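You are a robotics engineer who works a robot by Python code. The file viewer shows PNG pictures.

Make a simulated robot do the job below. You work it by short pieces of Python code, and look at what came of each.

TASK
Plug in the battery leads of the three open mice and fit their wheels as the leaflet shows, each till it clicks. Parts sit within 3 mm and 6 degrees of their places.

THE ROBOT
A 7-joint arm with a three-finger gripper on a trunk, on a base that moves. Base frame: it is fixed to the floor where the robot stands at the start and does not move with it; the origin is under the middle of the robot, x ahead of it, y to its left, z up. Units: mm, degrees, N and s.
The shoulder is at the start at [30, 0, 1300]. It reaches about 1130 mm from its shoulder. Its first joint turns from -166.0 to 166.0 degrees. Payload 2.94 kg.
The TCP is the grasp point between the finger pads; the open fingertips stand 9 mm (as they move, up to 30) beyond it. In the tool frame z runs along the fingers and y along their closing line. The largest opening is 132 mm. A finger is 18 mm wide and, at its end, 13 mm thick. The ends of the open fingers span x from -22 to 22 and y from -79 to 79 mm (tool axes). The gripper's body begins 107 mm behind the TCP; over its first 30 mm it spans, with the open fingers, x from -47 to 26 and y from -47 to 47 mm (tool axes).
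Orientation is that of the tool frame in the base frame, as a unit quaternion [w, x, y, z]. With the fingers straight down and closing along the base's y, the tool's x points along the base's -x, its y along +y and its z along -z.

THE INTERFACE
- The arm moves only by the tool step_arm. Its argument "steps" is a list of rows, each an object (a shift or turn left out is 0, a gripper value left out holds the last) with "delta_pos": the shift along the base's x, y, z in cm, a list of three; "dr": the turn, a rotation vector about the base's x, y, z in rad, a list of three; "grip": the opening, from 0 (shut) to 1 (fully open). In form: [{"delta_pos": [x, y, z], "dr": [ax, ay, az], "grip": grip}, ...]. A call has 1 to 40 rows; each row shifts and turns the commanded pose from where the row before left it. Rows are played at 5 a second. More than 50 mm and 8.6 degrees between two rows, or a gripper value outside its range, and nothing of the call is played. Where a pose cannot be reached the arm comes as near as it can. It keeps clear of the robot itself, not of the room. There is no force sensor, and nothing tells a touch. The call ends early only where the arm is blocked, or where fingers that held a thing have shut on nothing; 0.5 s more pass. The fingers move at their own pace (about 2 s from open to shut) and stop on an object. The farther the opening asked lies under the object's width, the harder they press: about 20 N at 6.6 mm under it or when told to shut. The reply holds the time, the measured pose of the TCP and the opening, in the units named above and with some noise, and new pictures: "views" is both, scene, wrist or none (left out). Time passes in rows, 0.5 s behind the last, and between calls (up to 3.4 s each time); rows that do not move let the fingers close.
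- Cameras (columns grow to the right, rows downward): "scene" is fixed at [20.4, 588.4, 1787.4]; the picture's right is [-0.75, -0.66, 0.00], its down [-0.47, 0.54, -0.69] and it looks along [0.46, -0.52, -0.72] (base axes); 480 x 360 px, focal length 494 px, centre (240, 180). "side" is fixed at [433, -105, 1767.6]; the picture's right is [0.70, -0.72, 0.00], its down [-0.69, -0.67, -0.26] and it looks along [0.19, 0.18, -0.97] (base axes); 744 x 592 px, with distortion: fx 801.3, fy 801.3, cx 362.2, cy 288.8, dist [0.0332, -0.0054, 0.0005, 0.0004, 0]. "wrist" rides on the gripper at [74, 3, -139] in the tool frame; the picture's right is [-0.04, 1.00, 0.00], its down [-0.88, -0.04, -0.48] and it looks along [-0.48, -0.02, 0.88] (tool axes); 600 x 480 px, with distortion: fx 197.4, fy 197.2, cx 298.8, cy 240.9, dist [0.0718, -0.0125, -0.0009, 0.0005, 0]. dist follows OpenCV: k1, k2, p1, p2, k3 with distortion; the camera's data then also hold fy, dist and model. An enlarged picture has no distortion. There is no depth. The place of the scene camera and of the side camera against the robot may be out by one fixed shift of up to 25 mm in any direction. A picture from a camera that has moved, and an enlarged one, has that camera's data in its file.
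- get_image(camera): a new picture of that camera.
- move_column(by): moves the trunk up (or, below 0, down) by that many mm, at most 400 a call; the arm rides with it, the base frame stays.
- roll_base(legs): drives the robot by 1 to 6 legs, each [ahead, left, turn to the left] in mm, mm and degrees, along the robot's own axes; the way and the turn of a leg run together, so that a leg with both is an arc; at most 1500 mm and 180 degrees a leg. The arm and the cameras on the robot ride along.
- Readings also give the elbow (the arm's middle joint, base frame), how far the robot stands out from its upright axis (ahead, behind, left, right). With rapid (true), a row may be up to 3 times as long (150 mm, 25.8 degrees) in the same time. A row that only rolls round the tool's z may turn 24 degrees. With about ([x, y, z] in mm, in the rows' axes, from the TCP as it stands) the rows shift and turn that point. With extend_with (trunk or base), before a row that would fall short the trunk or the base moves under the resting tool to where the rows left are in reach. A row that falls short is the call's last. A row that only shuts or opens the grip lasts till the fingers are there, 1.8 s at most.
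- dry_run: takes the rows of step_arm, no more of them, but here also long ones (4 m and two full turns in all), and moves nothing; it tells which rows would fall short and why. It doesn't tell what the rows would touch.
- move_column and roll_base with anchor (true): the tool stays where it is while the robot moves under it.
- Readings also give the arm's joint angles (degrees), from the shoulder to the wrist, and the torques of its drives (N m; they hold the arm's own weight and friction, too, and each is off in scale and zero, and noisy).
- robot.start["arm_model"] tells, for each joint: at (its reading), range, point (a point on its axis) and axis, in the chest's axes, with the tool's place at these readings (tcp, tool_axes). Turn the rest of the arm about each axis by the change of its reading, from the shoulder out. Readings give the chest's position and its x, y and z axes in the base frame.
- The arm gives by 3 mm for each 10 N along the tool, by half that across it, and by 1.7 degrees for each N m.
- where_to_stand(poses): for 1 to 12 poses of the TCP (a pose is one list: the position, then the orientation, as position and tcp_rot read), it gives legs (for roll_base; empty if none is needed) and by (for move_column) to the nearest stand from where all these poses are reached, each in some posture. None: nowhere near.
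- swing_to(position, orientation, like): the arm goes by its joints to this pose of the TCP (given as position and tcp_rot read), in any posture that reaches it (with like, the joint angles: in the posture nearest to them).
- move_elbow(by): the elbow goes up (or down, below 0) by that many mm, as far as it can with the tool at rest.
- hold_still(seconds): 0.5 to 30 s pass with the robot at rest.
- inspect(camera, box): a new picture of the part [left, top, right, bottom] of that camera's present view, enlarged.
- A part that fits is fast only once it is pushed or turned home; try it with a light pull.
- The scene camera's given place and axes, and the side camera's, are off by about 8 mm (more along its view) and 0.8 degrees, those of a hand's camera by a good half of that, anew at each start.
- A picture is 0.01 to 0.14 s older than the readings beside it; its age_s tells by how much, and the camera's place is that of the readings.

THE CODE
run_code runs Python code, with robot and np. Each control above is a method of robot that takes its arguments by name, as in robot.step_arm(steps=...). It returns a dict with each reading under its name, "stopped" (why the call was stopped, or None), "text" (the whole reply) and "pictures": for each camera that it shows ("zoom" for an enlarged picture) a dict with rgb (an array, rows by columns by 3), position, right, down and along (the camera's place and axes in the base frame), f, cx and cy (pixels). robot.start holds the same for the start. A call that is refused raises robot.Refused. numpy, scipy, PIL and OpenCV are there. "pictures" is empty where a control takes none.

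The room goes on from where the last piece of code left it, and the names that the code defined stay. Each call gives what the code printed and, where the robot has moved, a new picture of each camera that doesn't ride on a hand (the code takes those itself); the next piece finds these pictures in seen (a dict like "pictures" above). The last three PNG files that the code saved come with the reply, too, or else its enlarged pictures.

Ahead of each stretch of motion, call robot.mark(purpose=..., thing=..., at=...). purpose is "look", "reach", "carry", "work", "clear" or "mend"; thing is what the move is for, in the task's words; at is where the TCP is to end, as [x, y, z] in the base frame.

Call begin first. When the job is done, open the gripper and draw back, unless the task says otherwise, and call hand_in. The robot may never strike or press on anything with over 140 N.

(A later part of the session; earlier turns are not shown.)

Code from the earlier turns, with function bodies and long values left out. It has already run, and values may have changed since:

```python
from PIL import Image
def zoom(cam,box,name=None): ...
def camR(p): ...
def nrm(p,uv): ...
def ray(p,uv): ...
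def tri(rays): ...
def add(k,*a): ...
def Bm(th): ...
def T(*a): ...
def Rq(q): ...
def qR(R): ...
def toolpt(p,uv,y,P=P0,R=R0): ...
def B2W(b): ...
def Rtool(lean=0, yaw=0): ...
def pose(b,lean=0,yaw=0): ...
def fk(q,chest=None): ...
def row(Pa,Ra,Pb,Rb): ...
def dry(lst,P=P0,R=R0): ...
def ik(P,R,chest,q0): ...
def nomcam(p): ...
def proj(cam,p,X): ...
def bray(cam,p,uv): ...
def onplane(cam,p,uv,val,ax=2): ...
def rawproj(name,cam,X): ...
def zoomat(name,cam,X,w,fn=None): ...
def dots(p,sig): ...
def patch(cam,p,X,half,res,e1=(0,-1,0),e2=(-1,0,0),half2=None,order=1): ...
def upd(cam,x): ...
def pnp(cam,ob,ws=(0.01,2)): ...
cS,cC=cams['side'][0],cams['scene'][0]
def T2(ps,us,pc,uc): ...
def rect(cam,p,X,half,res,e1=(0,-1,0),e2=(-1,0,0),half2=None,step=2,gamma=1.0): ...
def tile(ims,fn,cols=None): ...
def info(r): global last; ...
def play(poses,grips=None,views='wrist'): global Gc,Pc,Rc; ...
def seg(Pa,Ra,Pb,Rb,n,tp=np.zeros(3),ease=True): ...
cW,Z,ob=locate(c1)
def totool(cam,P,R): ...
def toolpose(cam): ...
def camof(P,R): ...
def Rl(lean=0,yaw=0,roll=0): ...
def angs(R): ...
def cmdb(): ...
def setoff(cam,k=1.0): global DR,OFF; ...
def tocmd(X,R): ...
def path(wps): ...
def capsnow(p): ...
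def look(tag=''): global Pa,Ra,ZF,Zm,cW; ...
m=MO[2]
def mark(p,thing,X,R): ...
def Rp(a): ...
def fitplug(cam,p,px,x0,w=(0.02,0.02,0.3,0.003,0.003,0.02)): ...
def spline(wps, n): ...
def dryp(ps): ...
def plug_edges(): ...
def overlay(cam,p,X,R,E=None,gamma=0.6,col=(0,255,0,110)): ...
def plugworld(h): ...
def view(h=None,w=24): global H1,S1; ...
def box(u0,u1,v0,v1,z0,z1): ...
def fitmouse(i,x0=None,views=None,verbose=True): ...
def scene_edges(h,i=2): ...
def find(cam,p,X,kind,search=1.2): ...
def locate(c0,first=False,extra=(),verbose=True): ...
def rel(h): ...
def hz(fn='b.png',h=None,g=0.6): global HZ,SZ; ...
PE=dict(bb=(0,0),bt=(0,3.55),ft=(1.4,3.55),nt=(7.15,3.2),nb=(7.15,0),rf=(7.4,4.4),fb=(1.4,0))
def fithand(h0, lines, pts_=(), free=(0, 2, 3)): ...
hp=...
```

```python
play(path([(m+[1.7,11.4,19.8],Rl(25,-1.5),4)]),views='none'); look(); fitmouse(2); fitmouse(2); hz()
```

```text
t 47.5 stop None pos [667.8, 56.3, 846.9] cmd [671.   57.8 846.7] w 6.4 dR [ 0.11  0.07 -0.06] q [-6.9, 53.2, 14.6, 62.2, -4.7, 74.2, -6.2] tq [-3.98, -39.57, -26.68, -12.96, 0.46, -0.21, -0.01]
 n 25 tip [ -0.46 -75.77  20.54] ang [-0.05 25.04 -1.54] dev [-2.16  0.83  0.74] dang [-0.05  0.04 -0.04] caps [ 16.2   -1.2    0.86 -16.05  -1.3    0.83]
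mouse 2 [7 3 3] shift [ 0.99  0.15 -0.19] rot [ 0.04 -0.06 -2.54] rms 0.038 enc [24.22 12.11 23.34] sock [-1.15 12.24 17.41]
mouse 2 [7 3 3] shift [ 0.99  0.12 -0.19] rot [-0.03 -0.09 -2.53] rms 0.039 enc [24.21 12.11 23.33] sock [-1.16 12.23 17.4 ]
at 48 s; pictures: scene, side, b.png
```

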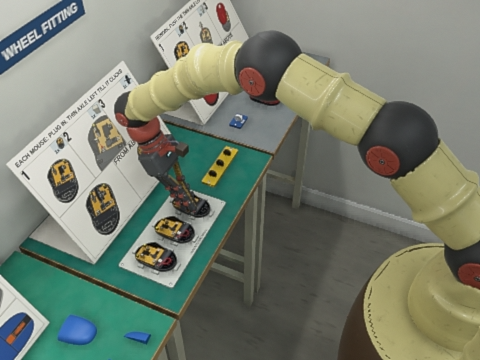

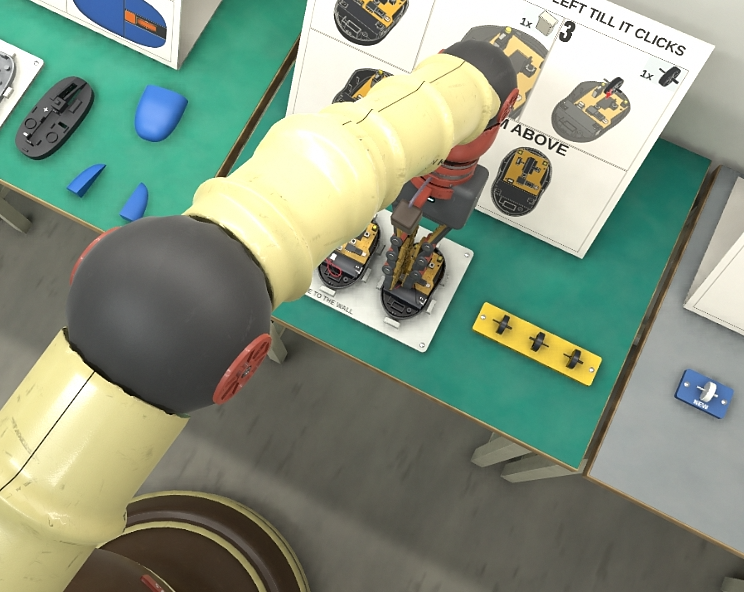

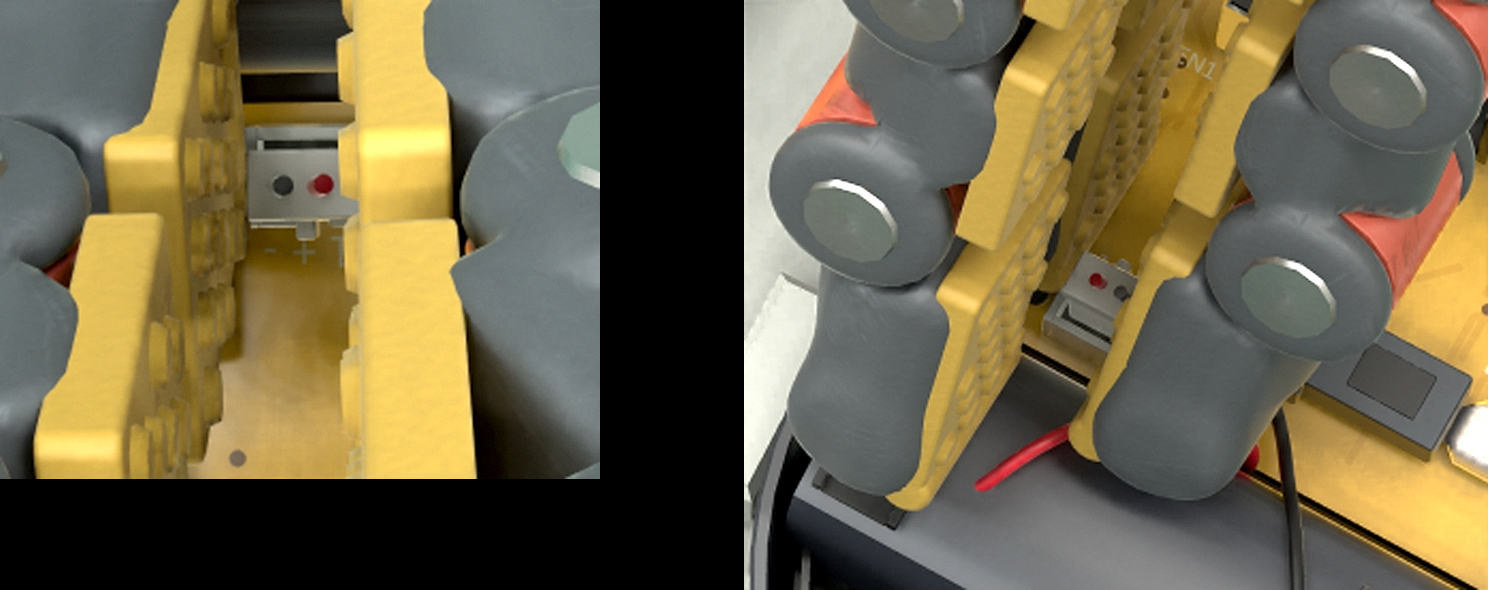

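```python
PE['rr']=(1.8,4.4)
hp=fithand(hp+[0,0,0,20,0,0],[(cW,HZ,'bb',(300,150)),(cW,HZ,'bt',(300,218)),(cW,HZ,'rr',(307,239)),(cS,SZ,'bb',(1085-744,298)),(cS,SZ,'bt',(1105-744,261)),(cS,SZ,'rr',(1124-744,261))]); rel(hp)
hz('a.png',hp)
tile([rect(cS,SZ,m+[-1,12,22.8],6,0.025,step=1,gamma=0.5),rect(cW,HZ,m+[-1,12,22.8],6,0.025,step=1,gamma=0.5)],'b.png')
```

```text
hand [-3.85  0.   26.88 55.61  0.    0.  ] res [ 0.15 -0.02 -0.14 -0.14  0.09  0.06]
in mouse: nose low [-2.82 11.96 16.32] nose top [ 0.34 12.03 16.84] back low [-4.03 12.02 23.73] TP [-1.95 12.03 20.74]
at 48 s; pictures: a.png, b.png
```

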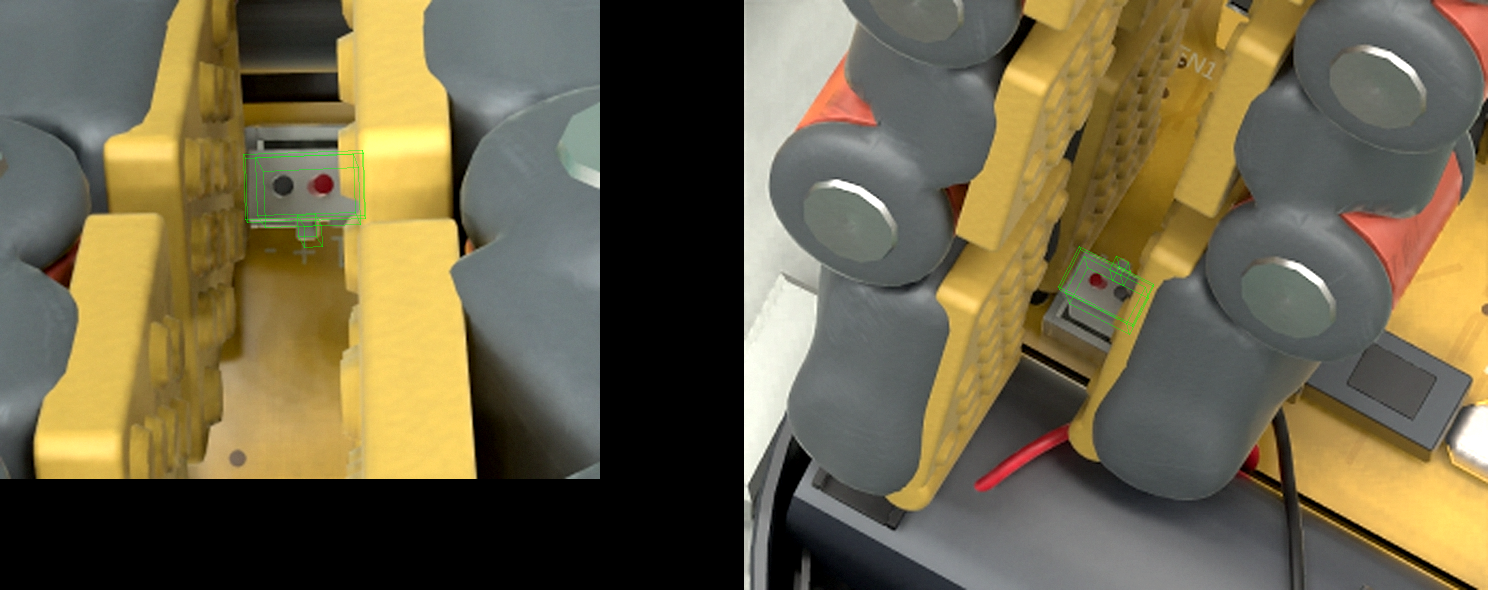

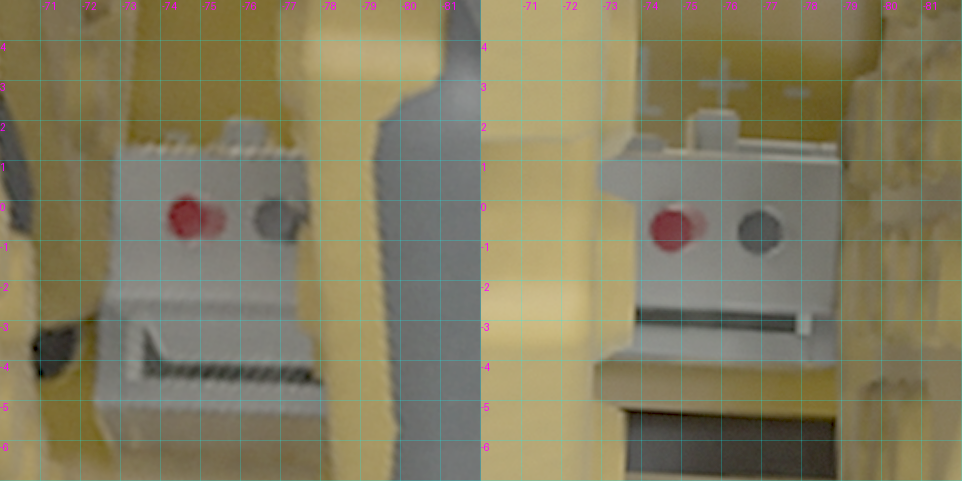

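```python
hp=np.array([-3.85,0,26.9,61,0,0])
play(path([(m+[-0.3,11.4,20.0],Rl(25,-1.5),2,False),(m+[-0.5,11.4,18.4],Rl(25,-1.5),3,False)]),views='none'); look(); fitmouse(2); fitmouse(2); rel(hp); hz('a.png',hp); hz()
tile([rect(cS,SZ,m+[-1,12,22],6,0.025,step=1,gamma=0.5),rect(cW,HZ,m+[-1,12,22],6,0.025,step=1,gamma=0.5)],'c.png')
```

```text
t 48.8 stop None pos [668.1, 56.8, 845.4] cmd [668.9  57.2 845.3] w 6.4 dR [-0.    0.05 -0.04] q [-6.9, 53.0, 14.8, 62.5, -4.7, 73.8, -6.1] tq [-2.76, -36.83, -24.94, -11.33, 0.2, 0.63, -0.06]
 n 25 tip [ -1.34 -75.44  19.18] ang [-0.1  24.99 -1.58] dev [-0.84  1.16  0.78] dang [-0.1  -0.01 -0.08] caps [ 16.05  -1.2    0.85 -15.95  -1.35   0.82]
mouse 2 [8 2 3] shift [ 0.79  0.18 -0.17] rot [ 0.12 -0.03 -2.58] rms 0.084 enc [24.04 12.1  23.37] sock [-1.32 12.25 17.45]
mouse 2 [8 2 3] shift [ 0.79  0.18 -0.13] rot [ 0.13 -0.06 -2.58] rms 0.083 enc [24.03 12.1  23.42] sock [-1.34 12.25 17.49]
in mouse: nose low [-4.24 12.21 14.77] nose top [-1.05 12.28 14.99] back low [-4.76 12.32 22.25] TP [-2.67 12.32 19.29]
at 49 s; pictures: scene, side, a.png, b.png, c.png
```

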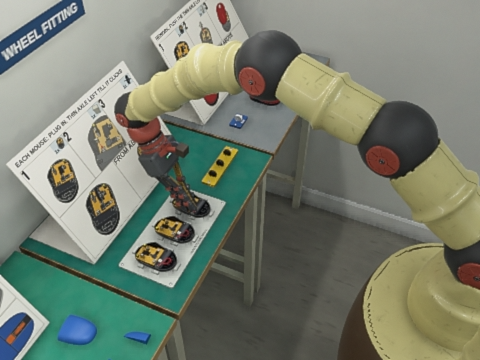

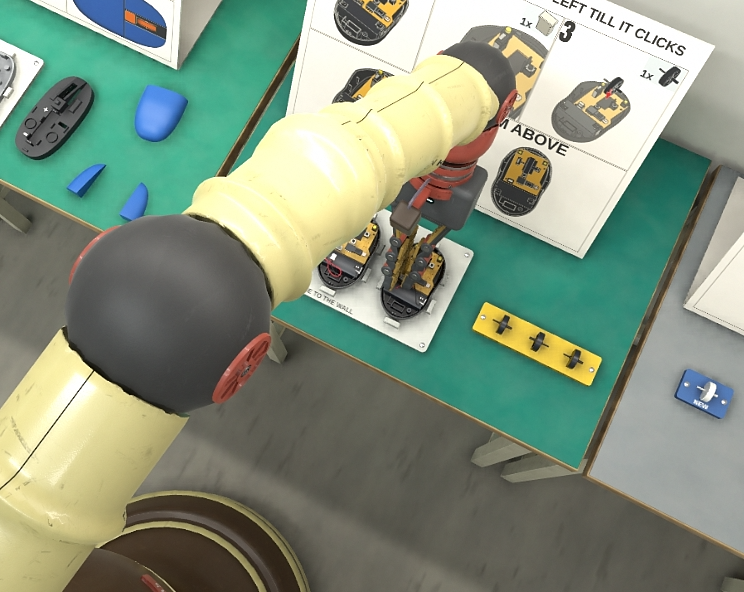

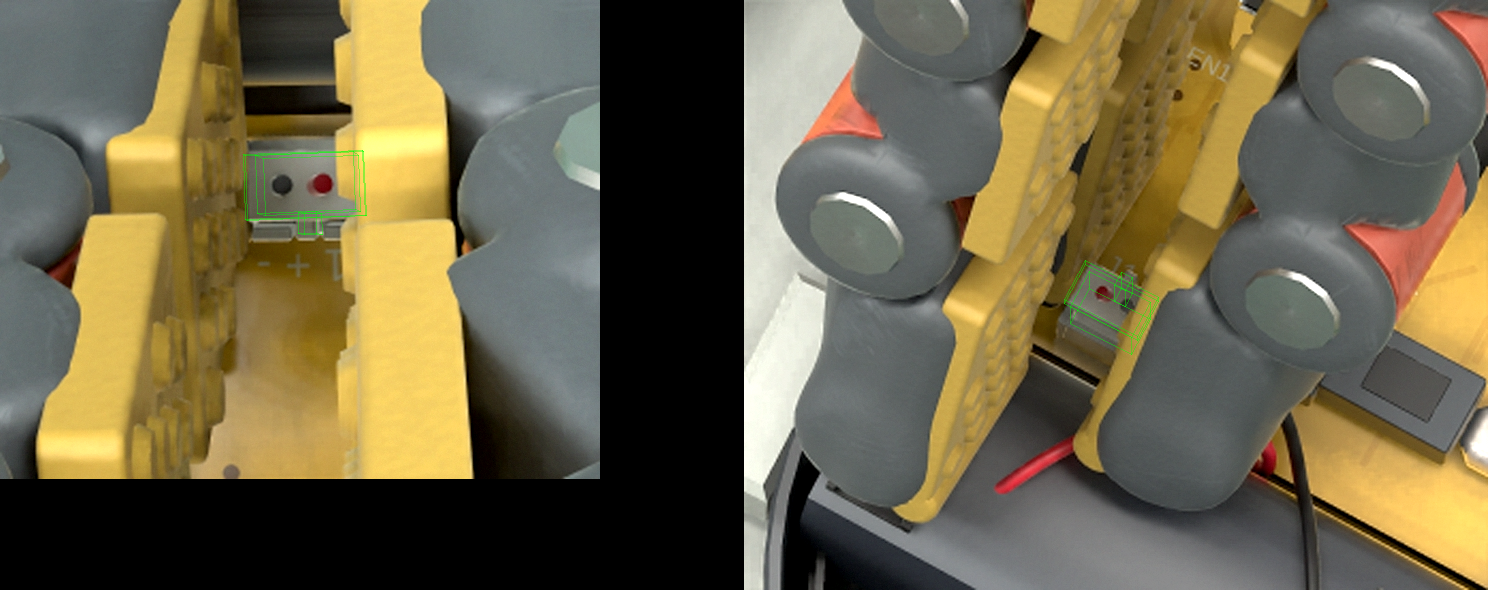

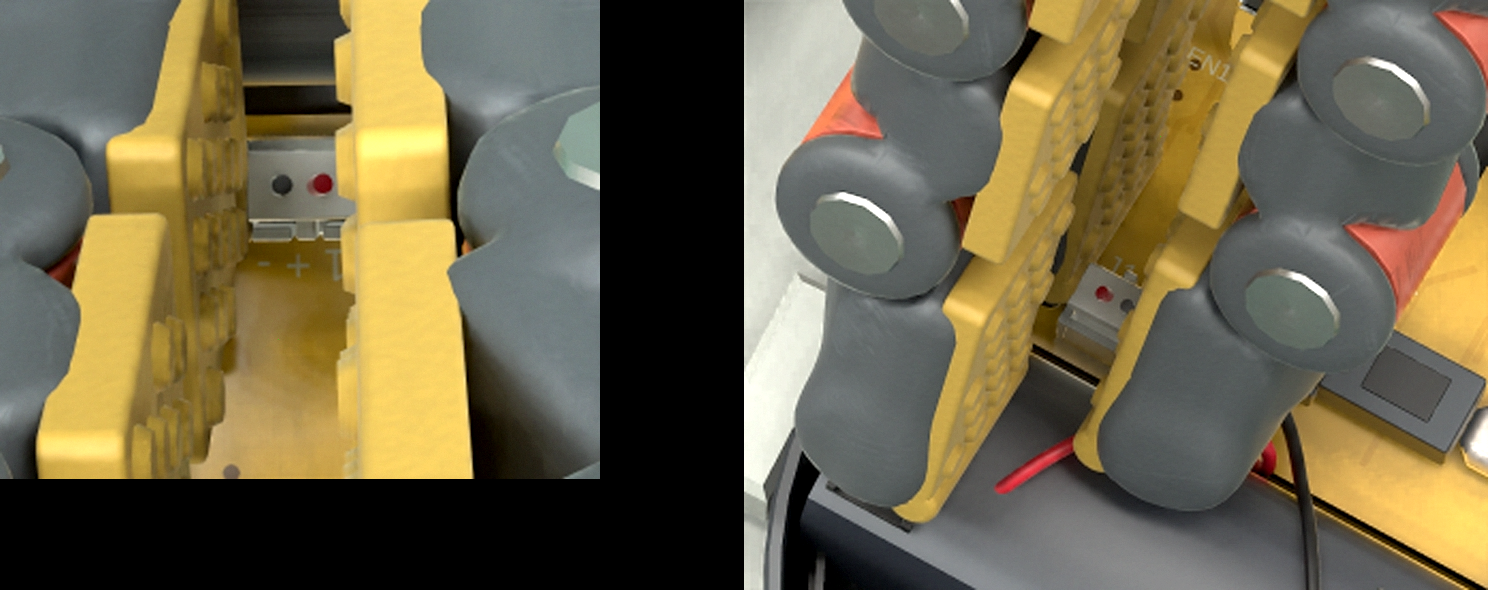

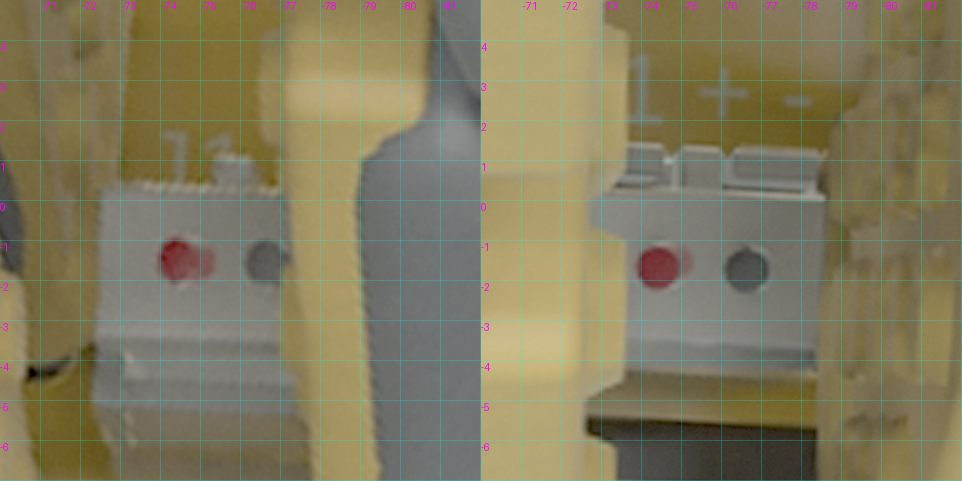

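```python
ps=path([(m+[-0.9,10.9,19.2],Rl(25,-1.5),1)])
ps=ps+ps+path([(m+[-0.9,10.9,19.2],Rl(25,-1.5),1),(m+[0.3,11.2,25],Rl(21,-1.5),4)])[1:]
play(ps,[None,9.2,None,None,None,None],views='none'); look(); fitmouse(2); hz()
tile([rect(cS,SZ,m+[-1,12,22],6,0.025,step=1,gamma=0.5),rect(cW,HZ,m+[-1,12,22],6,0.025,step=1,gamma=0.5)],'c.png')
```

```text
t 50.3 stop None pos [666.4, 56.6, 852.1] cmd [667.8  56.6 852.2] w 9.9 dR [-0.13 -0.22 -0.  ] q [-6.7, 48.8, 16.6, 66.5, -4.4, 68.2, -6.3] tq [-3.46, -36.83, -25.5, -11.67, 0.22, 0.62, -0.01]
 n 26 tip [ -0.33 -76.1   24.94] ang [-0.27 20.8  -1.59] dev [-0.63  0.7  -0.06] dang [-0.27 -0.2  -0.09] caps [ 18.05  -0.7    0.78 -17.8   -0.8    0.77]
mouse 2 [8 4 3] shift [ 0.85  0.71 -0.14] rot [ 0.1  -0.09 -0.67] rms 0.06 enc [23.66 13.4  23.42] sock [-1.69 12.71 17.47]
at 50 s; pictures: scene, side, b.png, c.png
```

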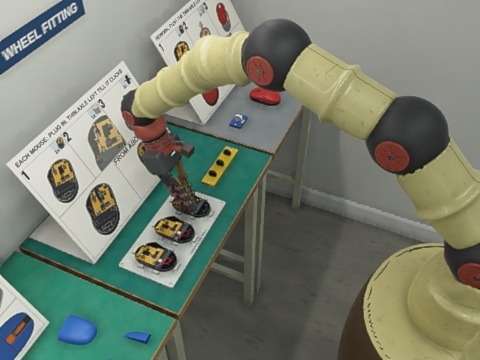

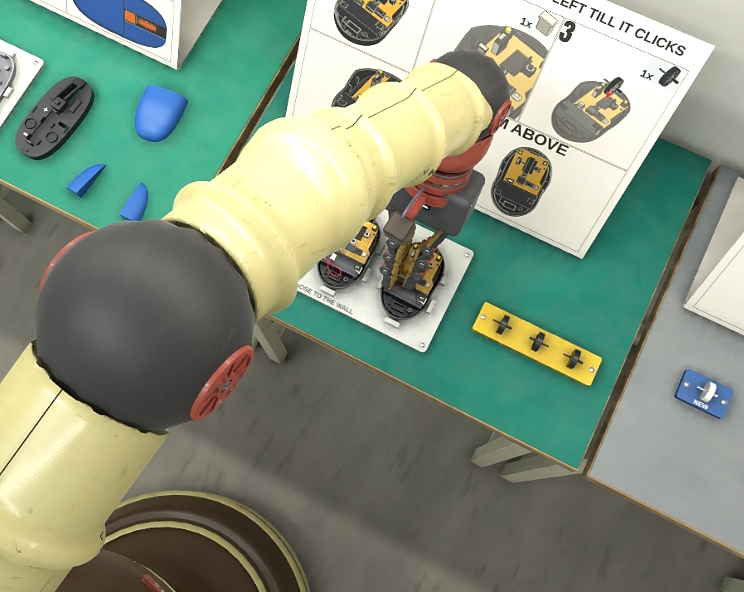

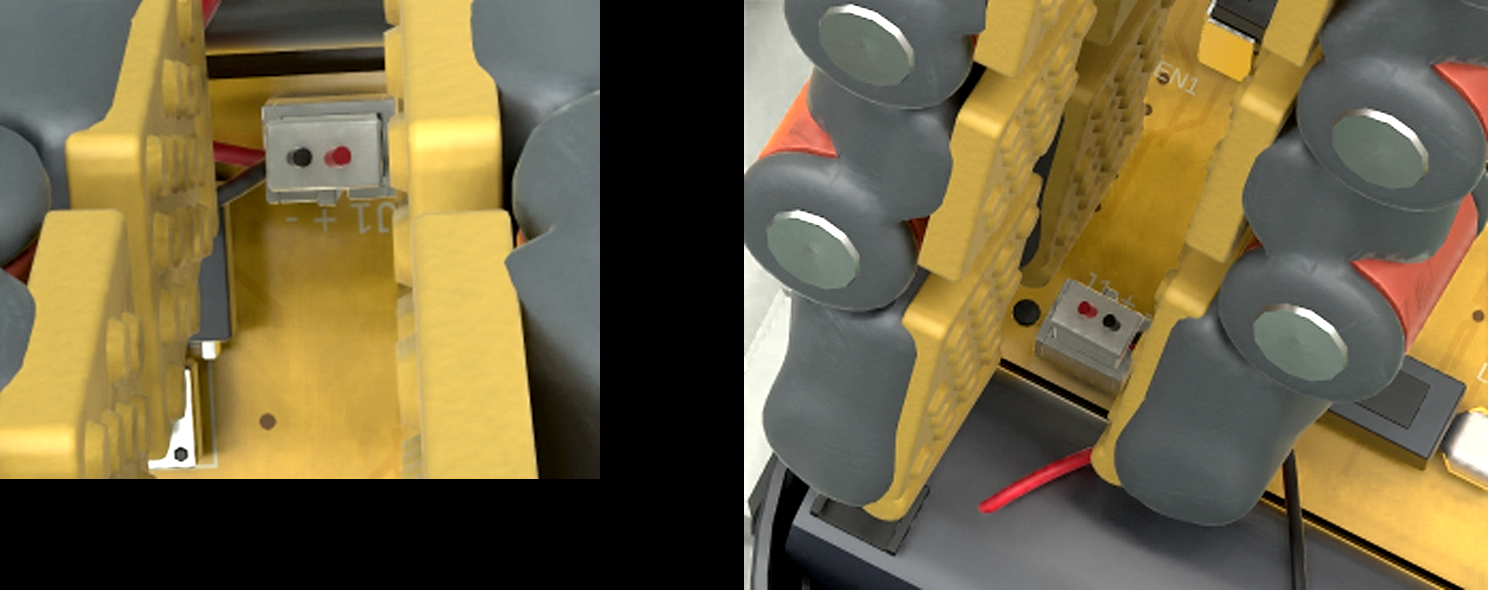

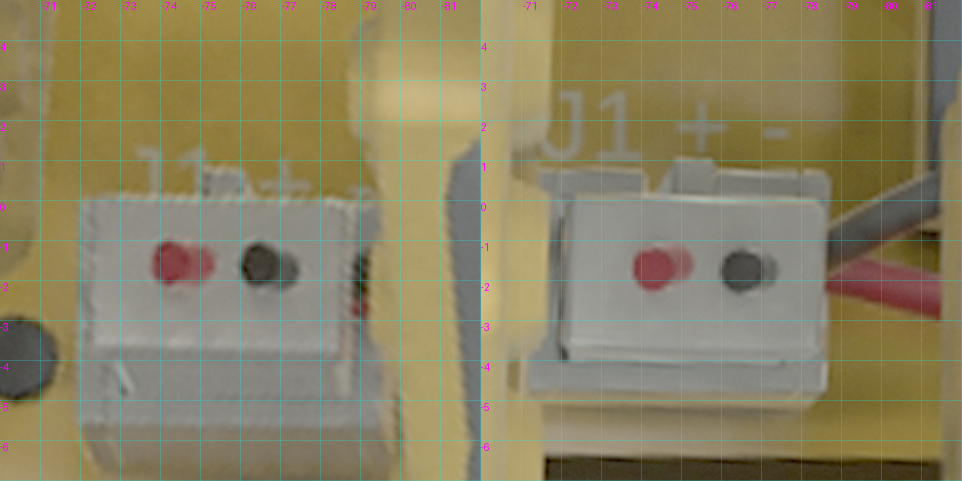

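```python
mark('work','battery lead plug of the right mouse',m+[0.2,12.2,19],Rl(20))
ps=path([(m+[0.2,12.2,24.3],Rl(20,-1),2,False),(m+[0.2,12.2,23.5],Rl(20,-1),1,False),(m+[0.2,12.2,15.0],Rl(20,-1),6)])
play(ps,[0]+[None]*8,views='none'); look(); fitmouse(2); rel(hp)
zoomat('scene',cC,m+[0,15,20],30,'c.png'); zoomat('side',cS,m+[0,10,20],40,'b.png')
```

```text
t 52.3 stop None pos [666.6, 56.6, 847.8] cmd [666.9  57.4 842.3] w 0.0 dR [-0.06 -0.06 -0.09] q [-6.6, 48.8, 16.9, 66.7, -4.2, 66.9, -6.9] tq [-3.31, -29.79, -21.96, -10.7, 0.26, -0.84, -0.01]
 n 25 tip [ -0.25 -74.94  19.79] ang [-0.11 20.03 -1.08] dev [-0.45  0.86  4.79] dang [-0.11  0.03 -0.08] caps [ 13.1   -2.5    0.53 -12.2   -2.6    0.68]
mouse 2 [7 4 1] shift [ 0.69  0.56 -0.24] rot [ 0.03 -0.25 -0.62] rms 0.038 enc [23.42 13.3  23.36] sock [-1.91 12.58 17.35]
in mouse: nose low [-2.18 12.47 15.4 ] nose top [ 0.98 12.45 15.88] back low [-3.32 12.54 22.81] TP [-0.99 12.5  20.03]
at 52 s; pictures: scene, side, c.png, b.png
```

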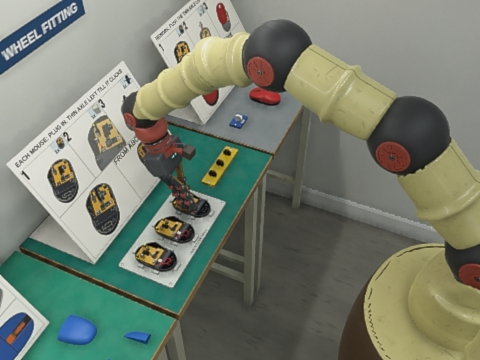

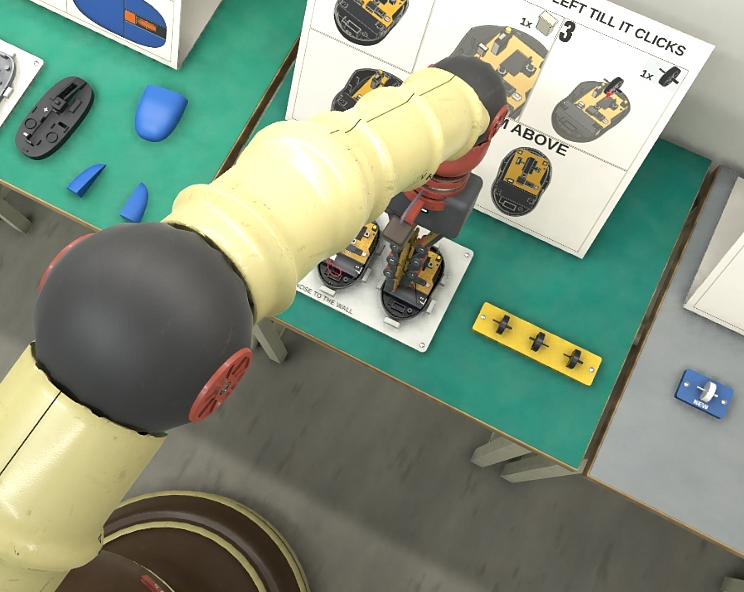

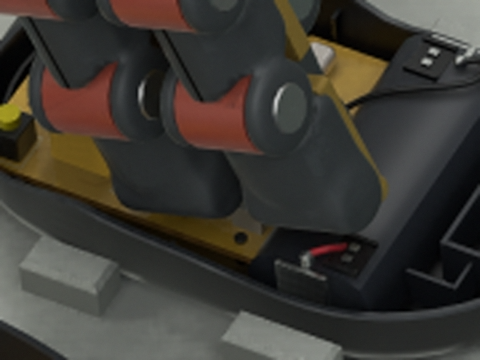

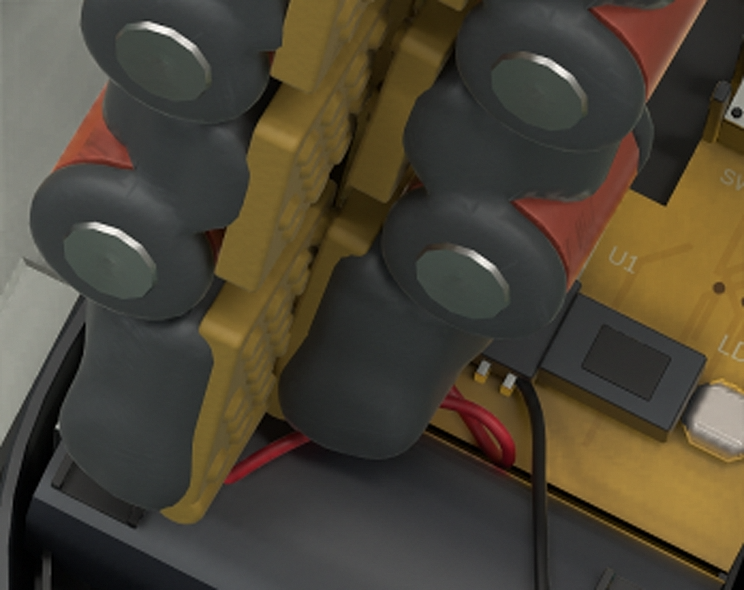

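```python
p=zoom('side',[571,96,591,112]); Image.fromarray(p['rgb']).crop((222,145,522,445)).resize((900,900),Image.LANCZOS).save('a.png')
p=zoom('side',[351,90,371,106]); Image.fromarray(p['rgb']).crop((222,145,522,445)).resize((900,900),Image.LANCZOS).save('b.png')
p=zoom('side',[462,44,494,76]); Image.fromarray(p['rgb']).save('c.png')
```

```text
at 52 s; pictures: a.png, b.png, c.png
```

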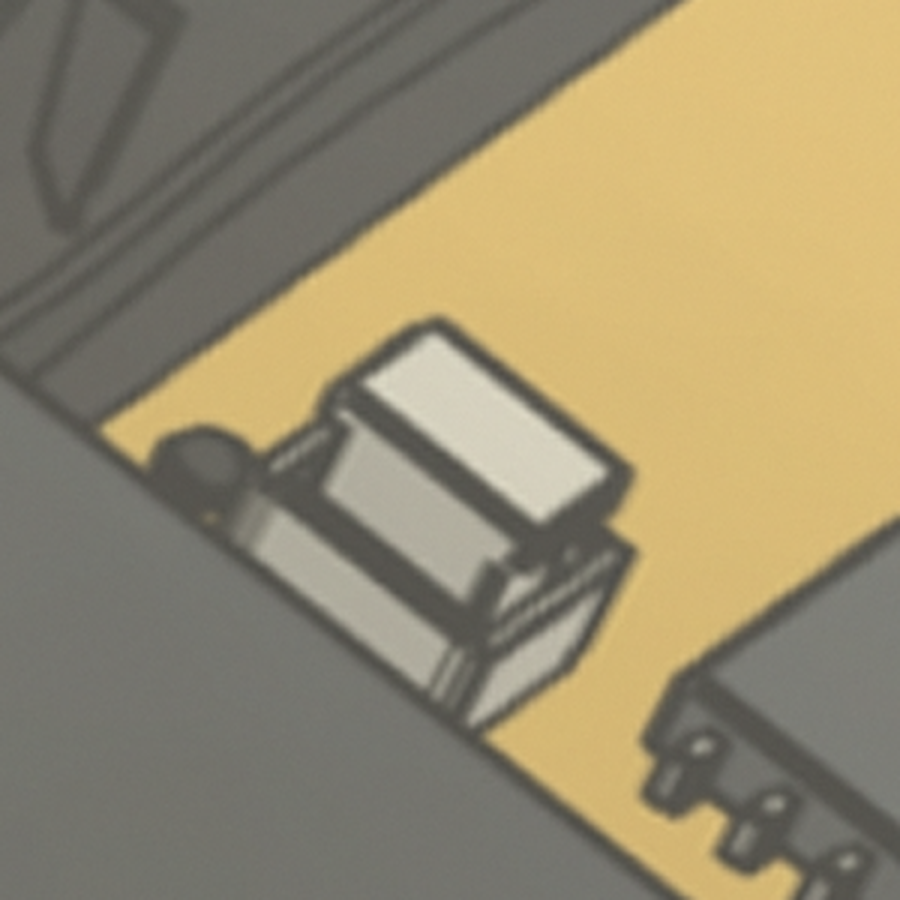

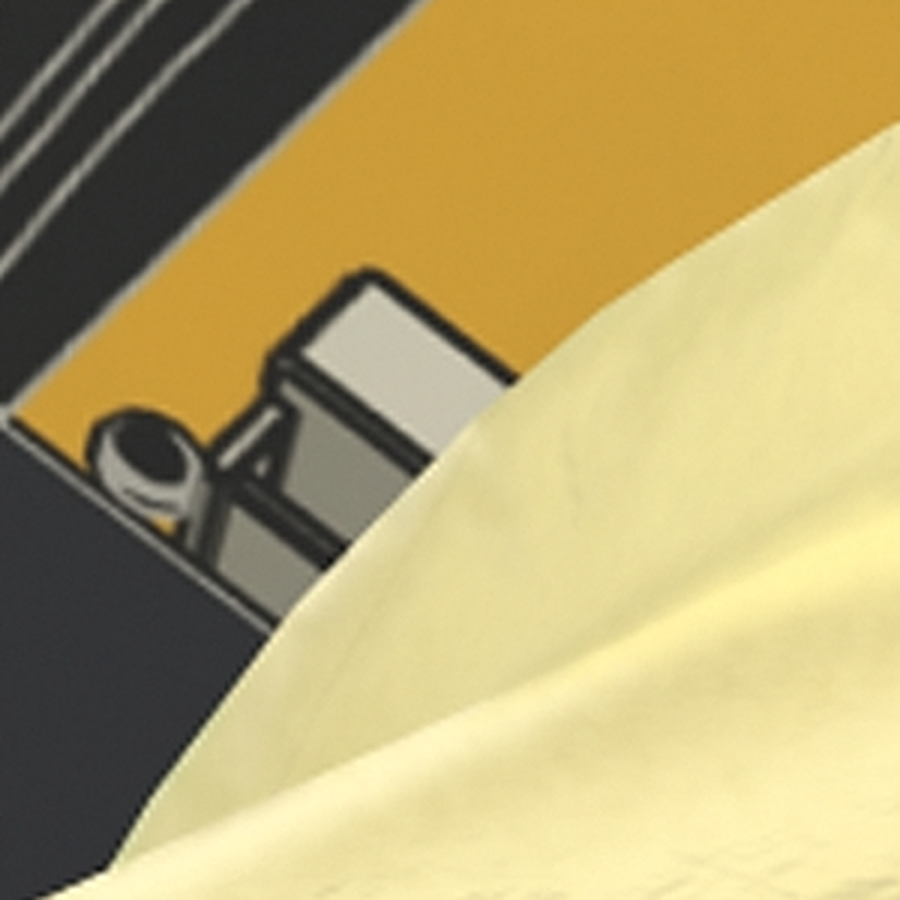

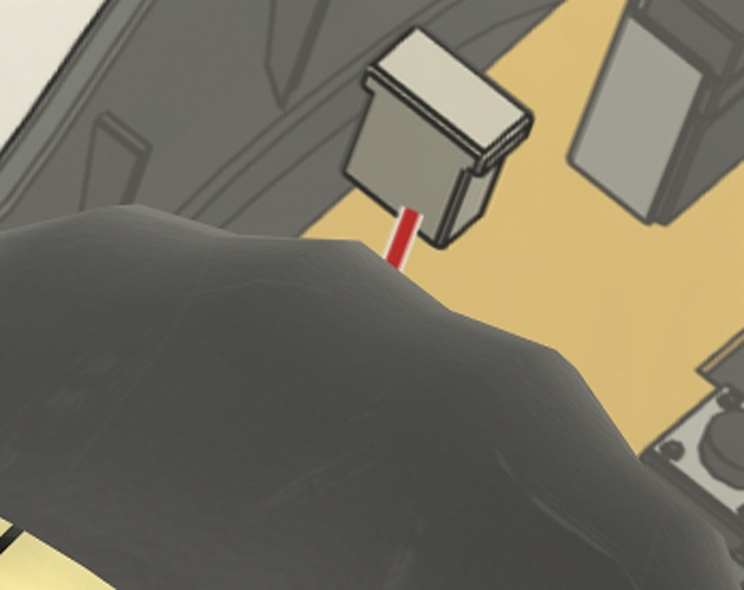

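```python
play(path([(m+[0.0,12.2,11.0],Rl(20,-1),3)]),views='none'); look(); fitmouse(2); rel(hp)
# ease off, open round the flange for the pull test
ps=path([(m+[-0.6,12.0,23.5],Rl(20,-1),4)])
play(ps+[ps[-1]],[None]*4+[9.2],views='none'); look(); fitmouse(2); hz()
tile([rect(cS,SZ,m+[-1,12,21],6,0.025,step=1,gamma=0.5),rect(cW,HZ,m+[-1,12,21],6,0.025,step=1,gamma=0.5)],'c.png')
```

```text
t 53.0 stop None pos [667.0, 56.7, 847.5] cmd [666.8  57.3 838.3] w 0.0 dR [-0.06 -0.06 -0.09] q [-6.7, 49.1, 16.8, 66.4, -4.2, 67.1, -6.8] tq [-4.05, -26.72, -18.77, -9.54, 0.53, -1.66, 0.08]
 n 25 tip [  0.12 -74.97  19.37] ang [-0.14 20.03 -1.11] dev [0.12 0.83 8.37] dang [-0.14  0.03 -0.11] caps [ 13.15  -2.5    0.52 -12.2   -2.6    0.68]
mouse 2 [7 4 1] shift [ 0.68  0.55 -0.21] rot [-0.03 -0.21 -0.64] rms 0.034 enc [23.43 13.31 23.37] sock [-1.9  12.59 17.37]
in mouse: nose low [-1.81 12.43 14.96] nose top [ 1.35 12.41 15.44] back low [-2.96 12.5  22.37] TP [-0.62 12.46 19.59]
t 54.5 stop None pos [664.5, 56.0, 850.5] cmd [666.2  56.9 850.8] w 9.9 dR [-0.04 -0.04  0.04] q [-6.6, 48.0, 17.1, 67.4, -4.2, 66.9, -6.9] tq [-4.22, -36.48, -25.2, -11.21, 0.19, 0.54, -0.03]
 n 26 tip [ -2.09 -75.03  24.19] ang [-0.15 20.1  -1.11] dev [-1.49  0.97  0.69] dang [-0.15  0.1  -0.11] caps [ 18.05  -0.7    0.78 -17.75  -0.8    0.73]
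mouse 2 [13  4  4] shift [-0.01  0.8  -0.21] rot [ 0.13 -0.15 -0.4 ] rms 0.089 enc [22.72 13.59 23.38] sock [-2.62 12.78 17.41]
at 55 s; pictures: scene, side, b.png, c.png
```

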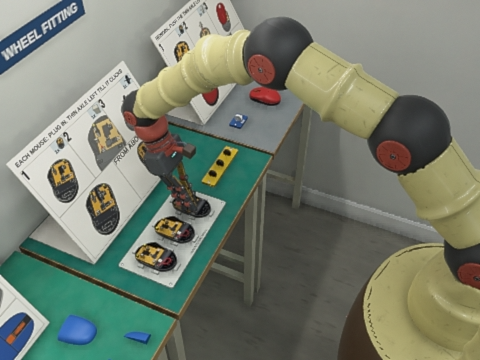

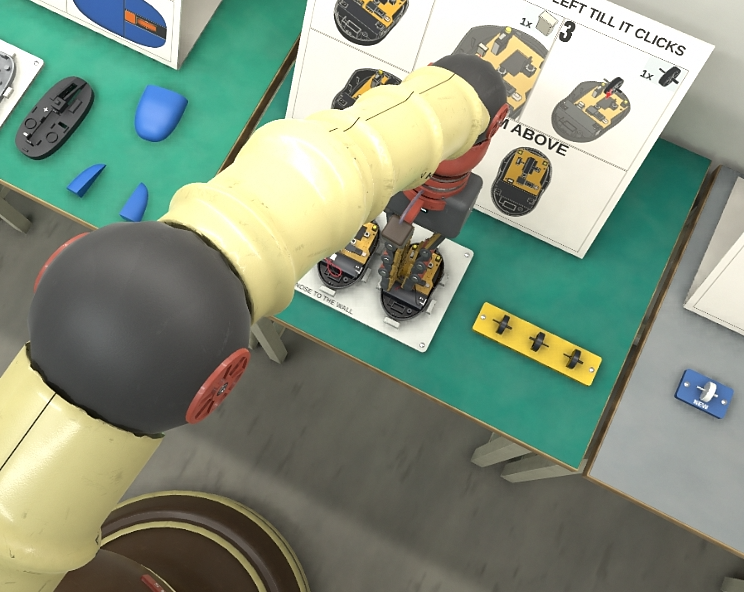

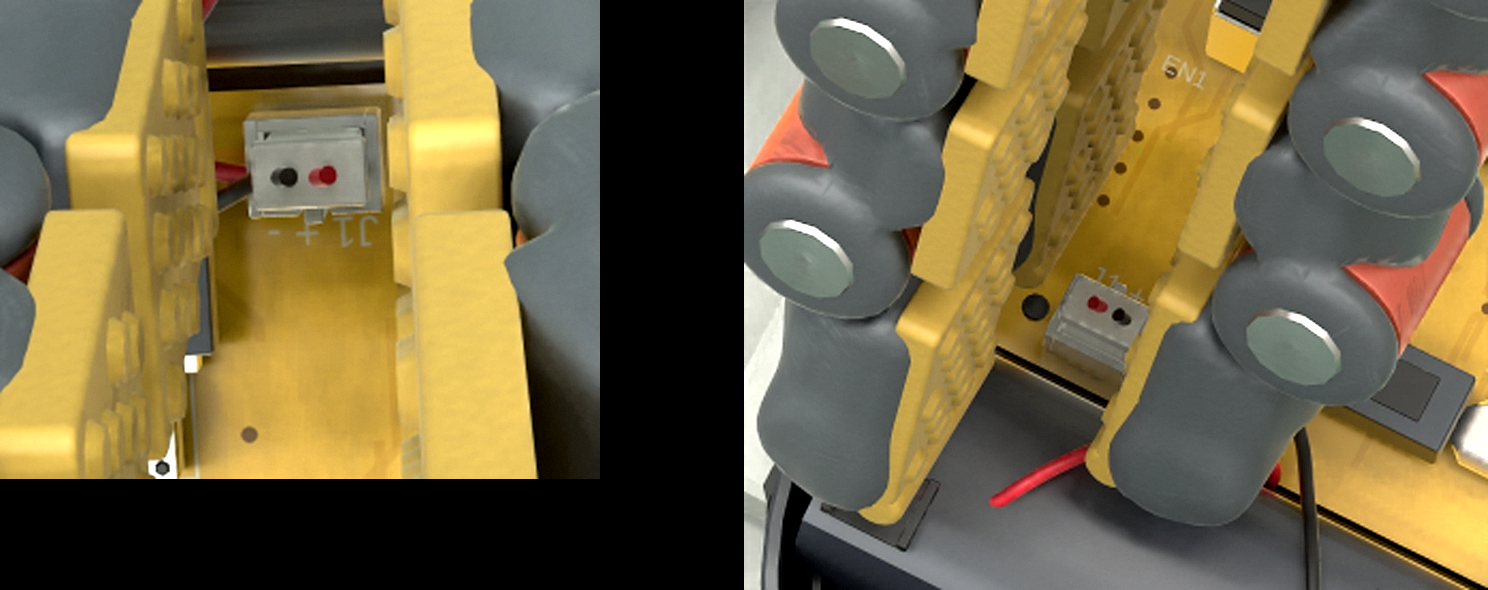

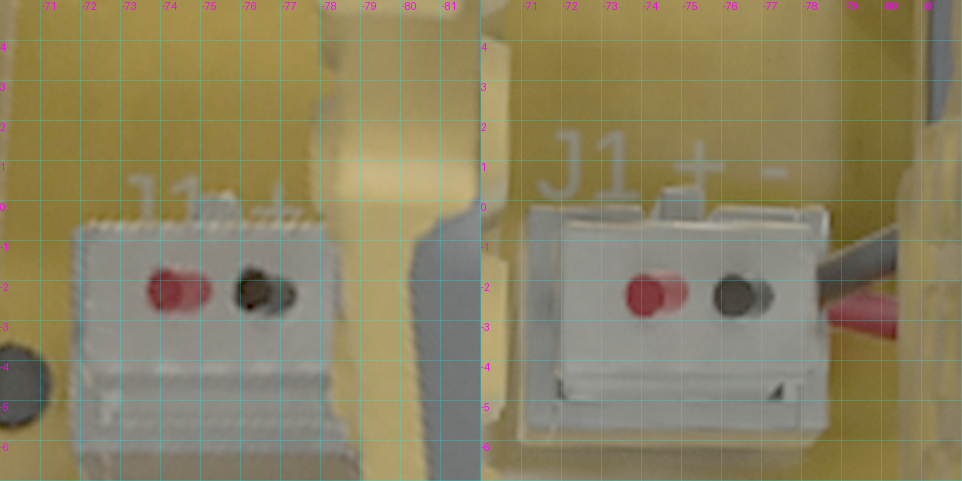

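```python
ps=path([(m+[-1.2,11.1,18.7],Rl(22,-0.5),3)])
ps2=path([(m+[-1.2,11.1,18.7],Rl(22,-0.5),1),(m+[-1.2,11.5,21.2],Rl(22,-0.5),3)])[1:]
play(ps+[ps[-1]]*2+ps2,[None]*4+[5.95]+[None]*3,views='none'); look(); fitmouse(2); fitmouse(2); rel(hp); hz()
tile([rect(cS,SZ,m+[-1,12,22.5],6,0.025,step=1,gamma=0.5),rect(cW,HZ,m+[-1,12,22.5],6,0.025,step=1,gamma=0.5)],'c.png')
```

```text
t 56.9 stop None pos [666.2, 56.2, 847.4] cmd [666.8  56.5 848.3] w 5.9 dR [0.05 0.06 0.04] q [-6.7, 50.1, 16.2, 65.3, -4.4, 69.7, -7.4] tq [-3.98, -37.7, -24.98, -11.15, 0.21, 0.61, -0.02]
 n 25 tip [ -1.53 -75.58  20.94] ang [-0.09 22.07 -0.54] dev [-0.33  0.92 -0.26] dang [-0.09  0.07 -0.04] caps [ 16.05  -1.25   0.84 -15.8   -1.4    0.82]
mouse 2 [8 3 3] shift [ 0.78  0.28 -0.04] rot [ 0.18 -0.18 -0.22] rms 0.042 enc [23.46 13.12 23.57] sock [-1.88 12.23 17.59]
mouse 2 [8 3 3] shift [ 0.79  0.3  -0.06] rot [ 0.27 -0.16 -0.21] rms 0.041 enc [23.47 13.1  23.57] sock [-1.87 12.23 17.59]
in mouse: nose low [-3.66 12.17 16.36] nose top [-0.48 12.16 16.73] back low [-4.54 12.25 23.8 ] TP [-2.31 12.21 20.95]
at 57 s; pictures: scene, side, b.png, c.png
```

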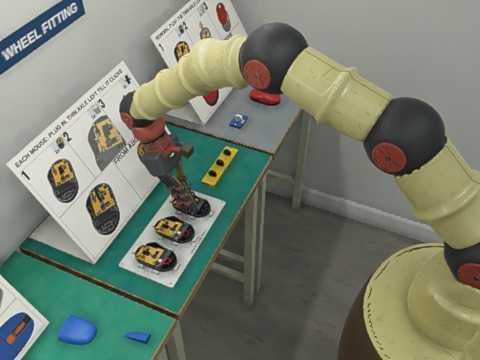

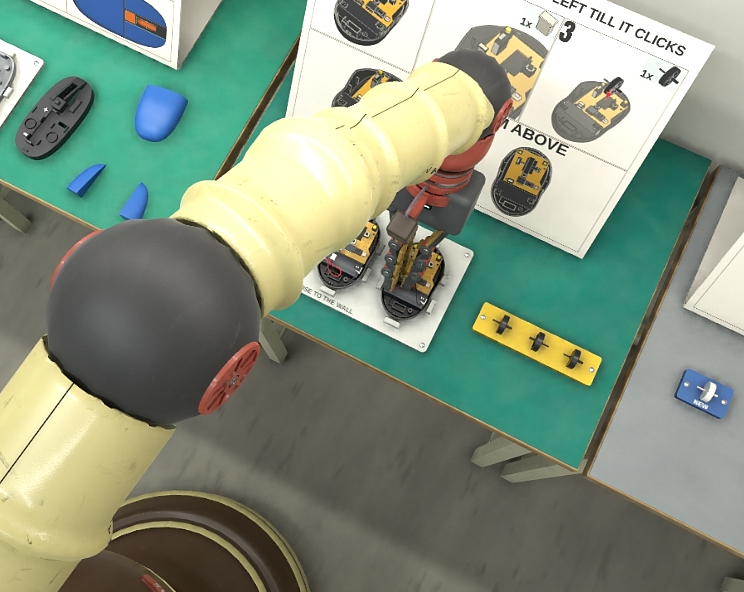

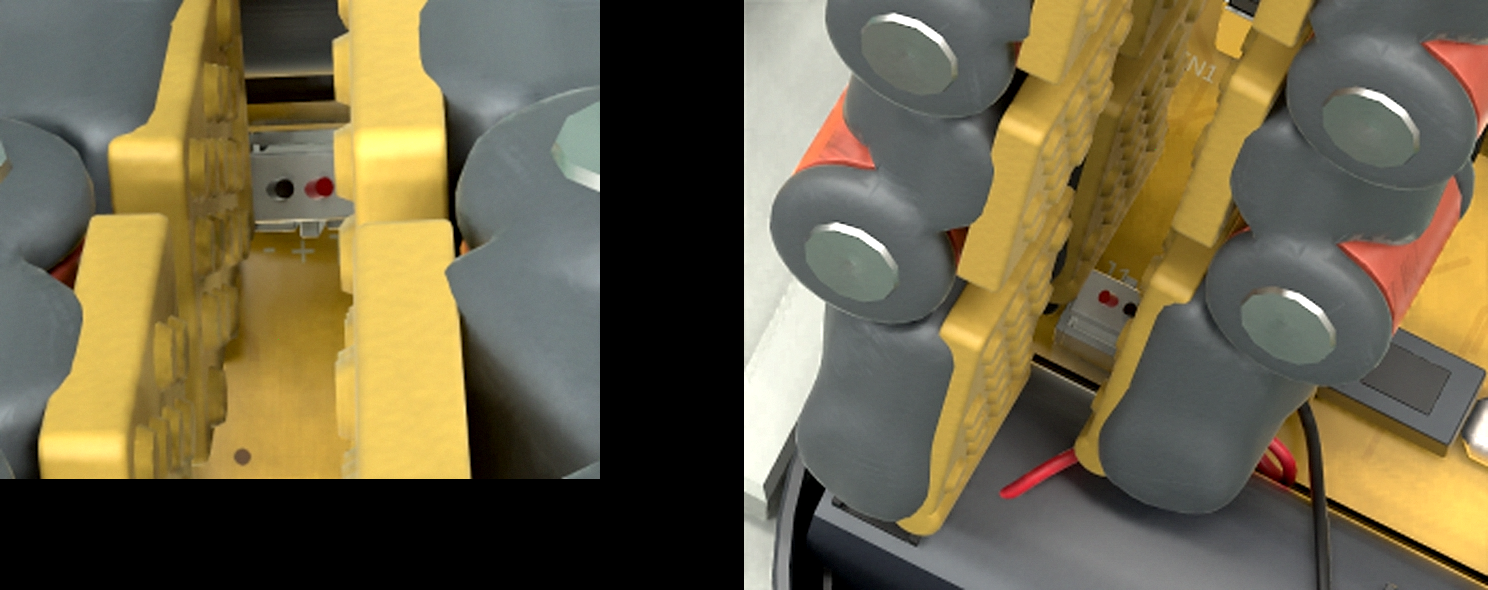

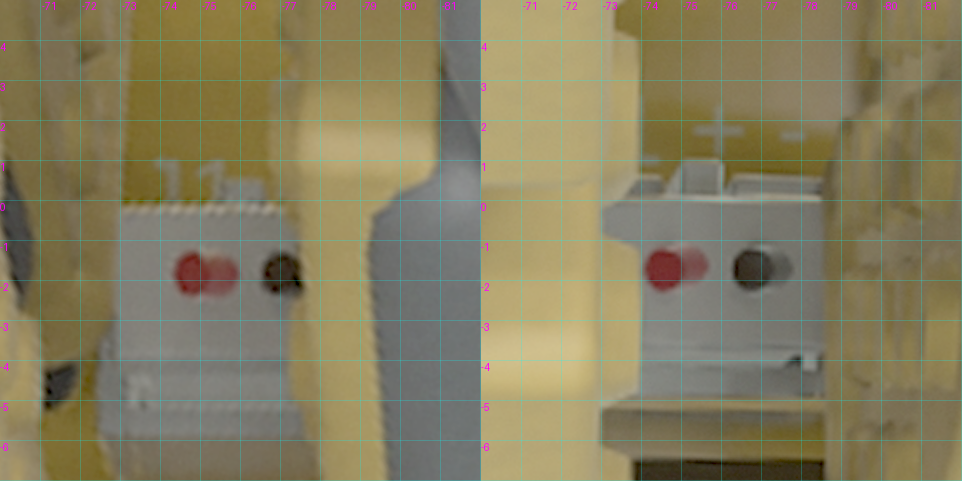

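```python
ps=path([(m+[-1.6,11.0,21.2],Rl(24,-0.5),2,False),(m+[-1.8,10.8,18.6],Rl(26,-0.5),3,False)])
play(ps+[ps[-1]]*2,[9.2]+[None]*5+[5.95],views='none'); look(); fitmouse(2); rel(hp)
play(path([(m+[-1.8,11.0,21.0],Rl(26,-0.5),3)]),views='none'); look(); fitmouse(2,[0.8,0.3,0.7,0,0,0]); fitmouse(2); rel(hp); hz()
tile([rect(cS,SZ,m+[-1,12,22.5],6,0.025,step=1,gamma=0.5),rect(cW,HZ,m+[-1,12,22.5],6,0.025,step=1,gamma=0.5)],'c.png')
```

```text
t 59.2 stop None pos [667.4, 56.7, 845.8] cmd [668.4  56.3 845.4] w 6.4 dR [-0.06 -0.04 -0.03] q [-6.9, 53.7, 14.6, 61.7, -4.9, 75.1, -7.1] tq [-3.76, -37.1, -24.28, -11.23, 0.28, 0.64, -0.08]
 n 25 tip [ -2.62 -76.    19.25] ang [-0.17 25.96 -0.58] dev [-0.82  1.2   0.65] dang [-0.17 -0.04 -0.08] caps [ 16.3   -1.2    0.86 -16.15  -1.3    0.84]
mouse 2 [7 2 2] shift [-0.82 -0.25 -0.15] rot [-0.06 -0.09 -1.  ] rms 0.04 enc [22.07 12.38 23.37] sock [-3.29 11.81 17.43]
in mouse: nose low [-3.64 12.15 14.93] nose top [-0.44 12.18 15.1 ] back low [-4.02 12.19 22.42] TP [-1.98 12.19 19.42]
t 60.3 stop None pos [667.3, 55.9, 847.9] cmd [668.3  56.4 847.8] w 6.4 dR [-0.06 -0.04 -0.03] q [-6.9, 53.6, 14.6, 61.8, -4.9, 75.2, -7.1] tq [-4.0, -37.76, -24.97, -11.35, 0.23, 0.8, -0.11]
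 n 25 tip [ -2.73 -76.3   20.83] ang [-0.21 25.98 -0.59] dev [-0.93  0.7  -0.17] dang [-0.21 -0.02 -0.09] caps [ 16.3   -1.2    0.87 -16.15  -1.3    0.83]
mouse 2 [7 2 3] shift [-0.95 -0.52  1.3 ] rot [-0.16 -0.06 -1.01] rms 0.044 enc [21.96 12.14 24.79] sock [-3.4  11.58 18.87]
mouse 2 [7 2 3] shift [-0.95 -0.52  1.31] rot [-0.18 -0.04 -1.02] rms 0.044 enc [21.96 12.15 24.79] sock [-3.4  11.58 18.87]
in mouse: nose low [-3.63 12.09 15.07] nose top [-0.44 12.12 15.23] back low [-4.02 12.12 22.56] TP [-1.98 12.13 19.56]
at 60 s; pictures: scene, side, b.png, c.png
```

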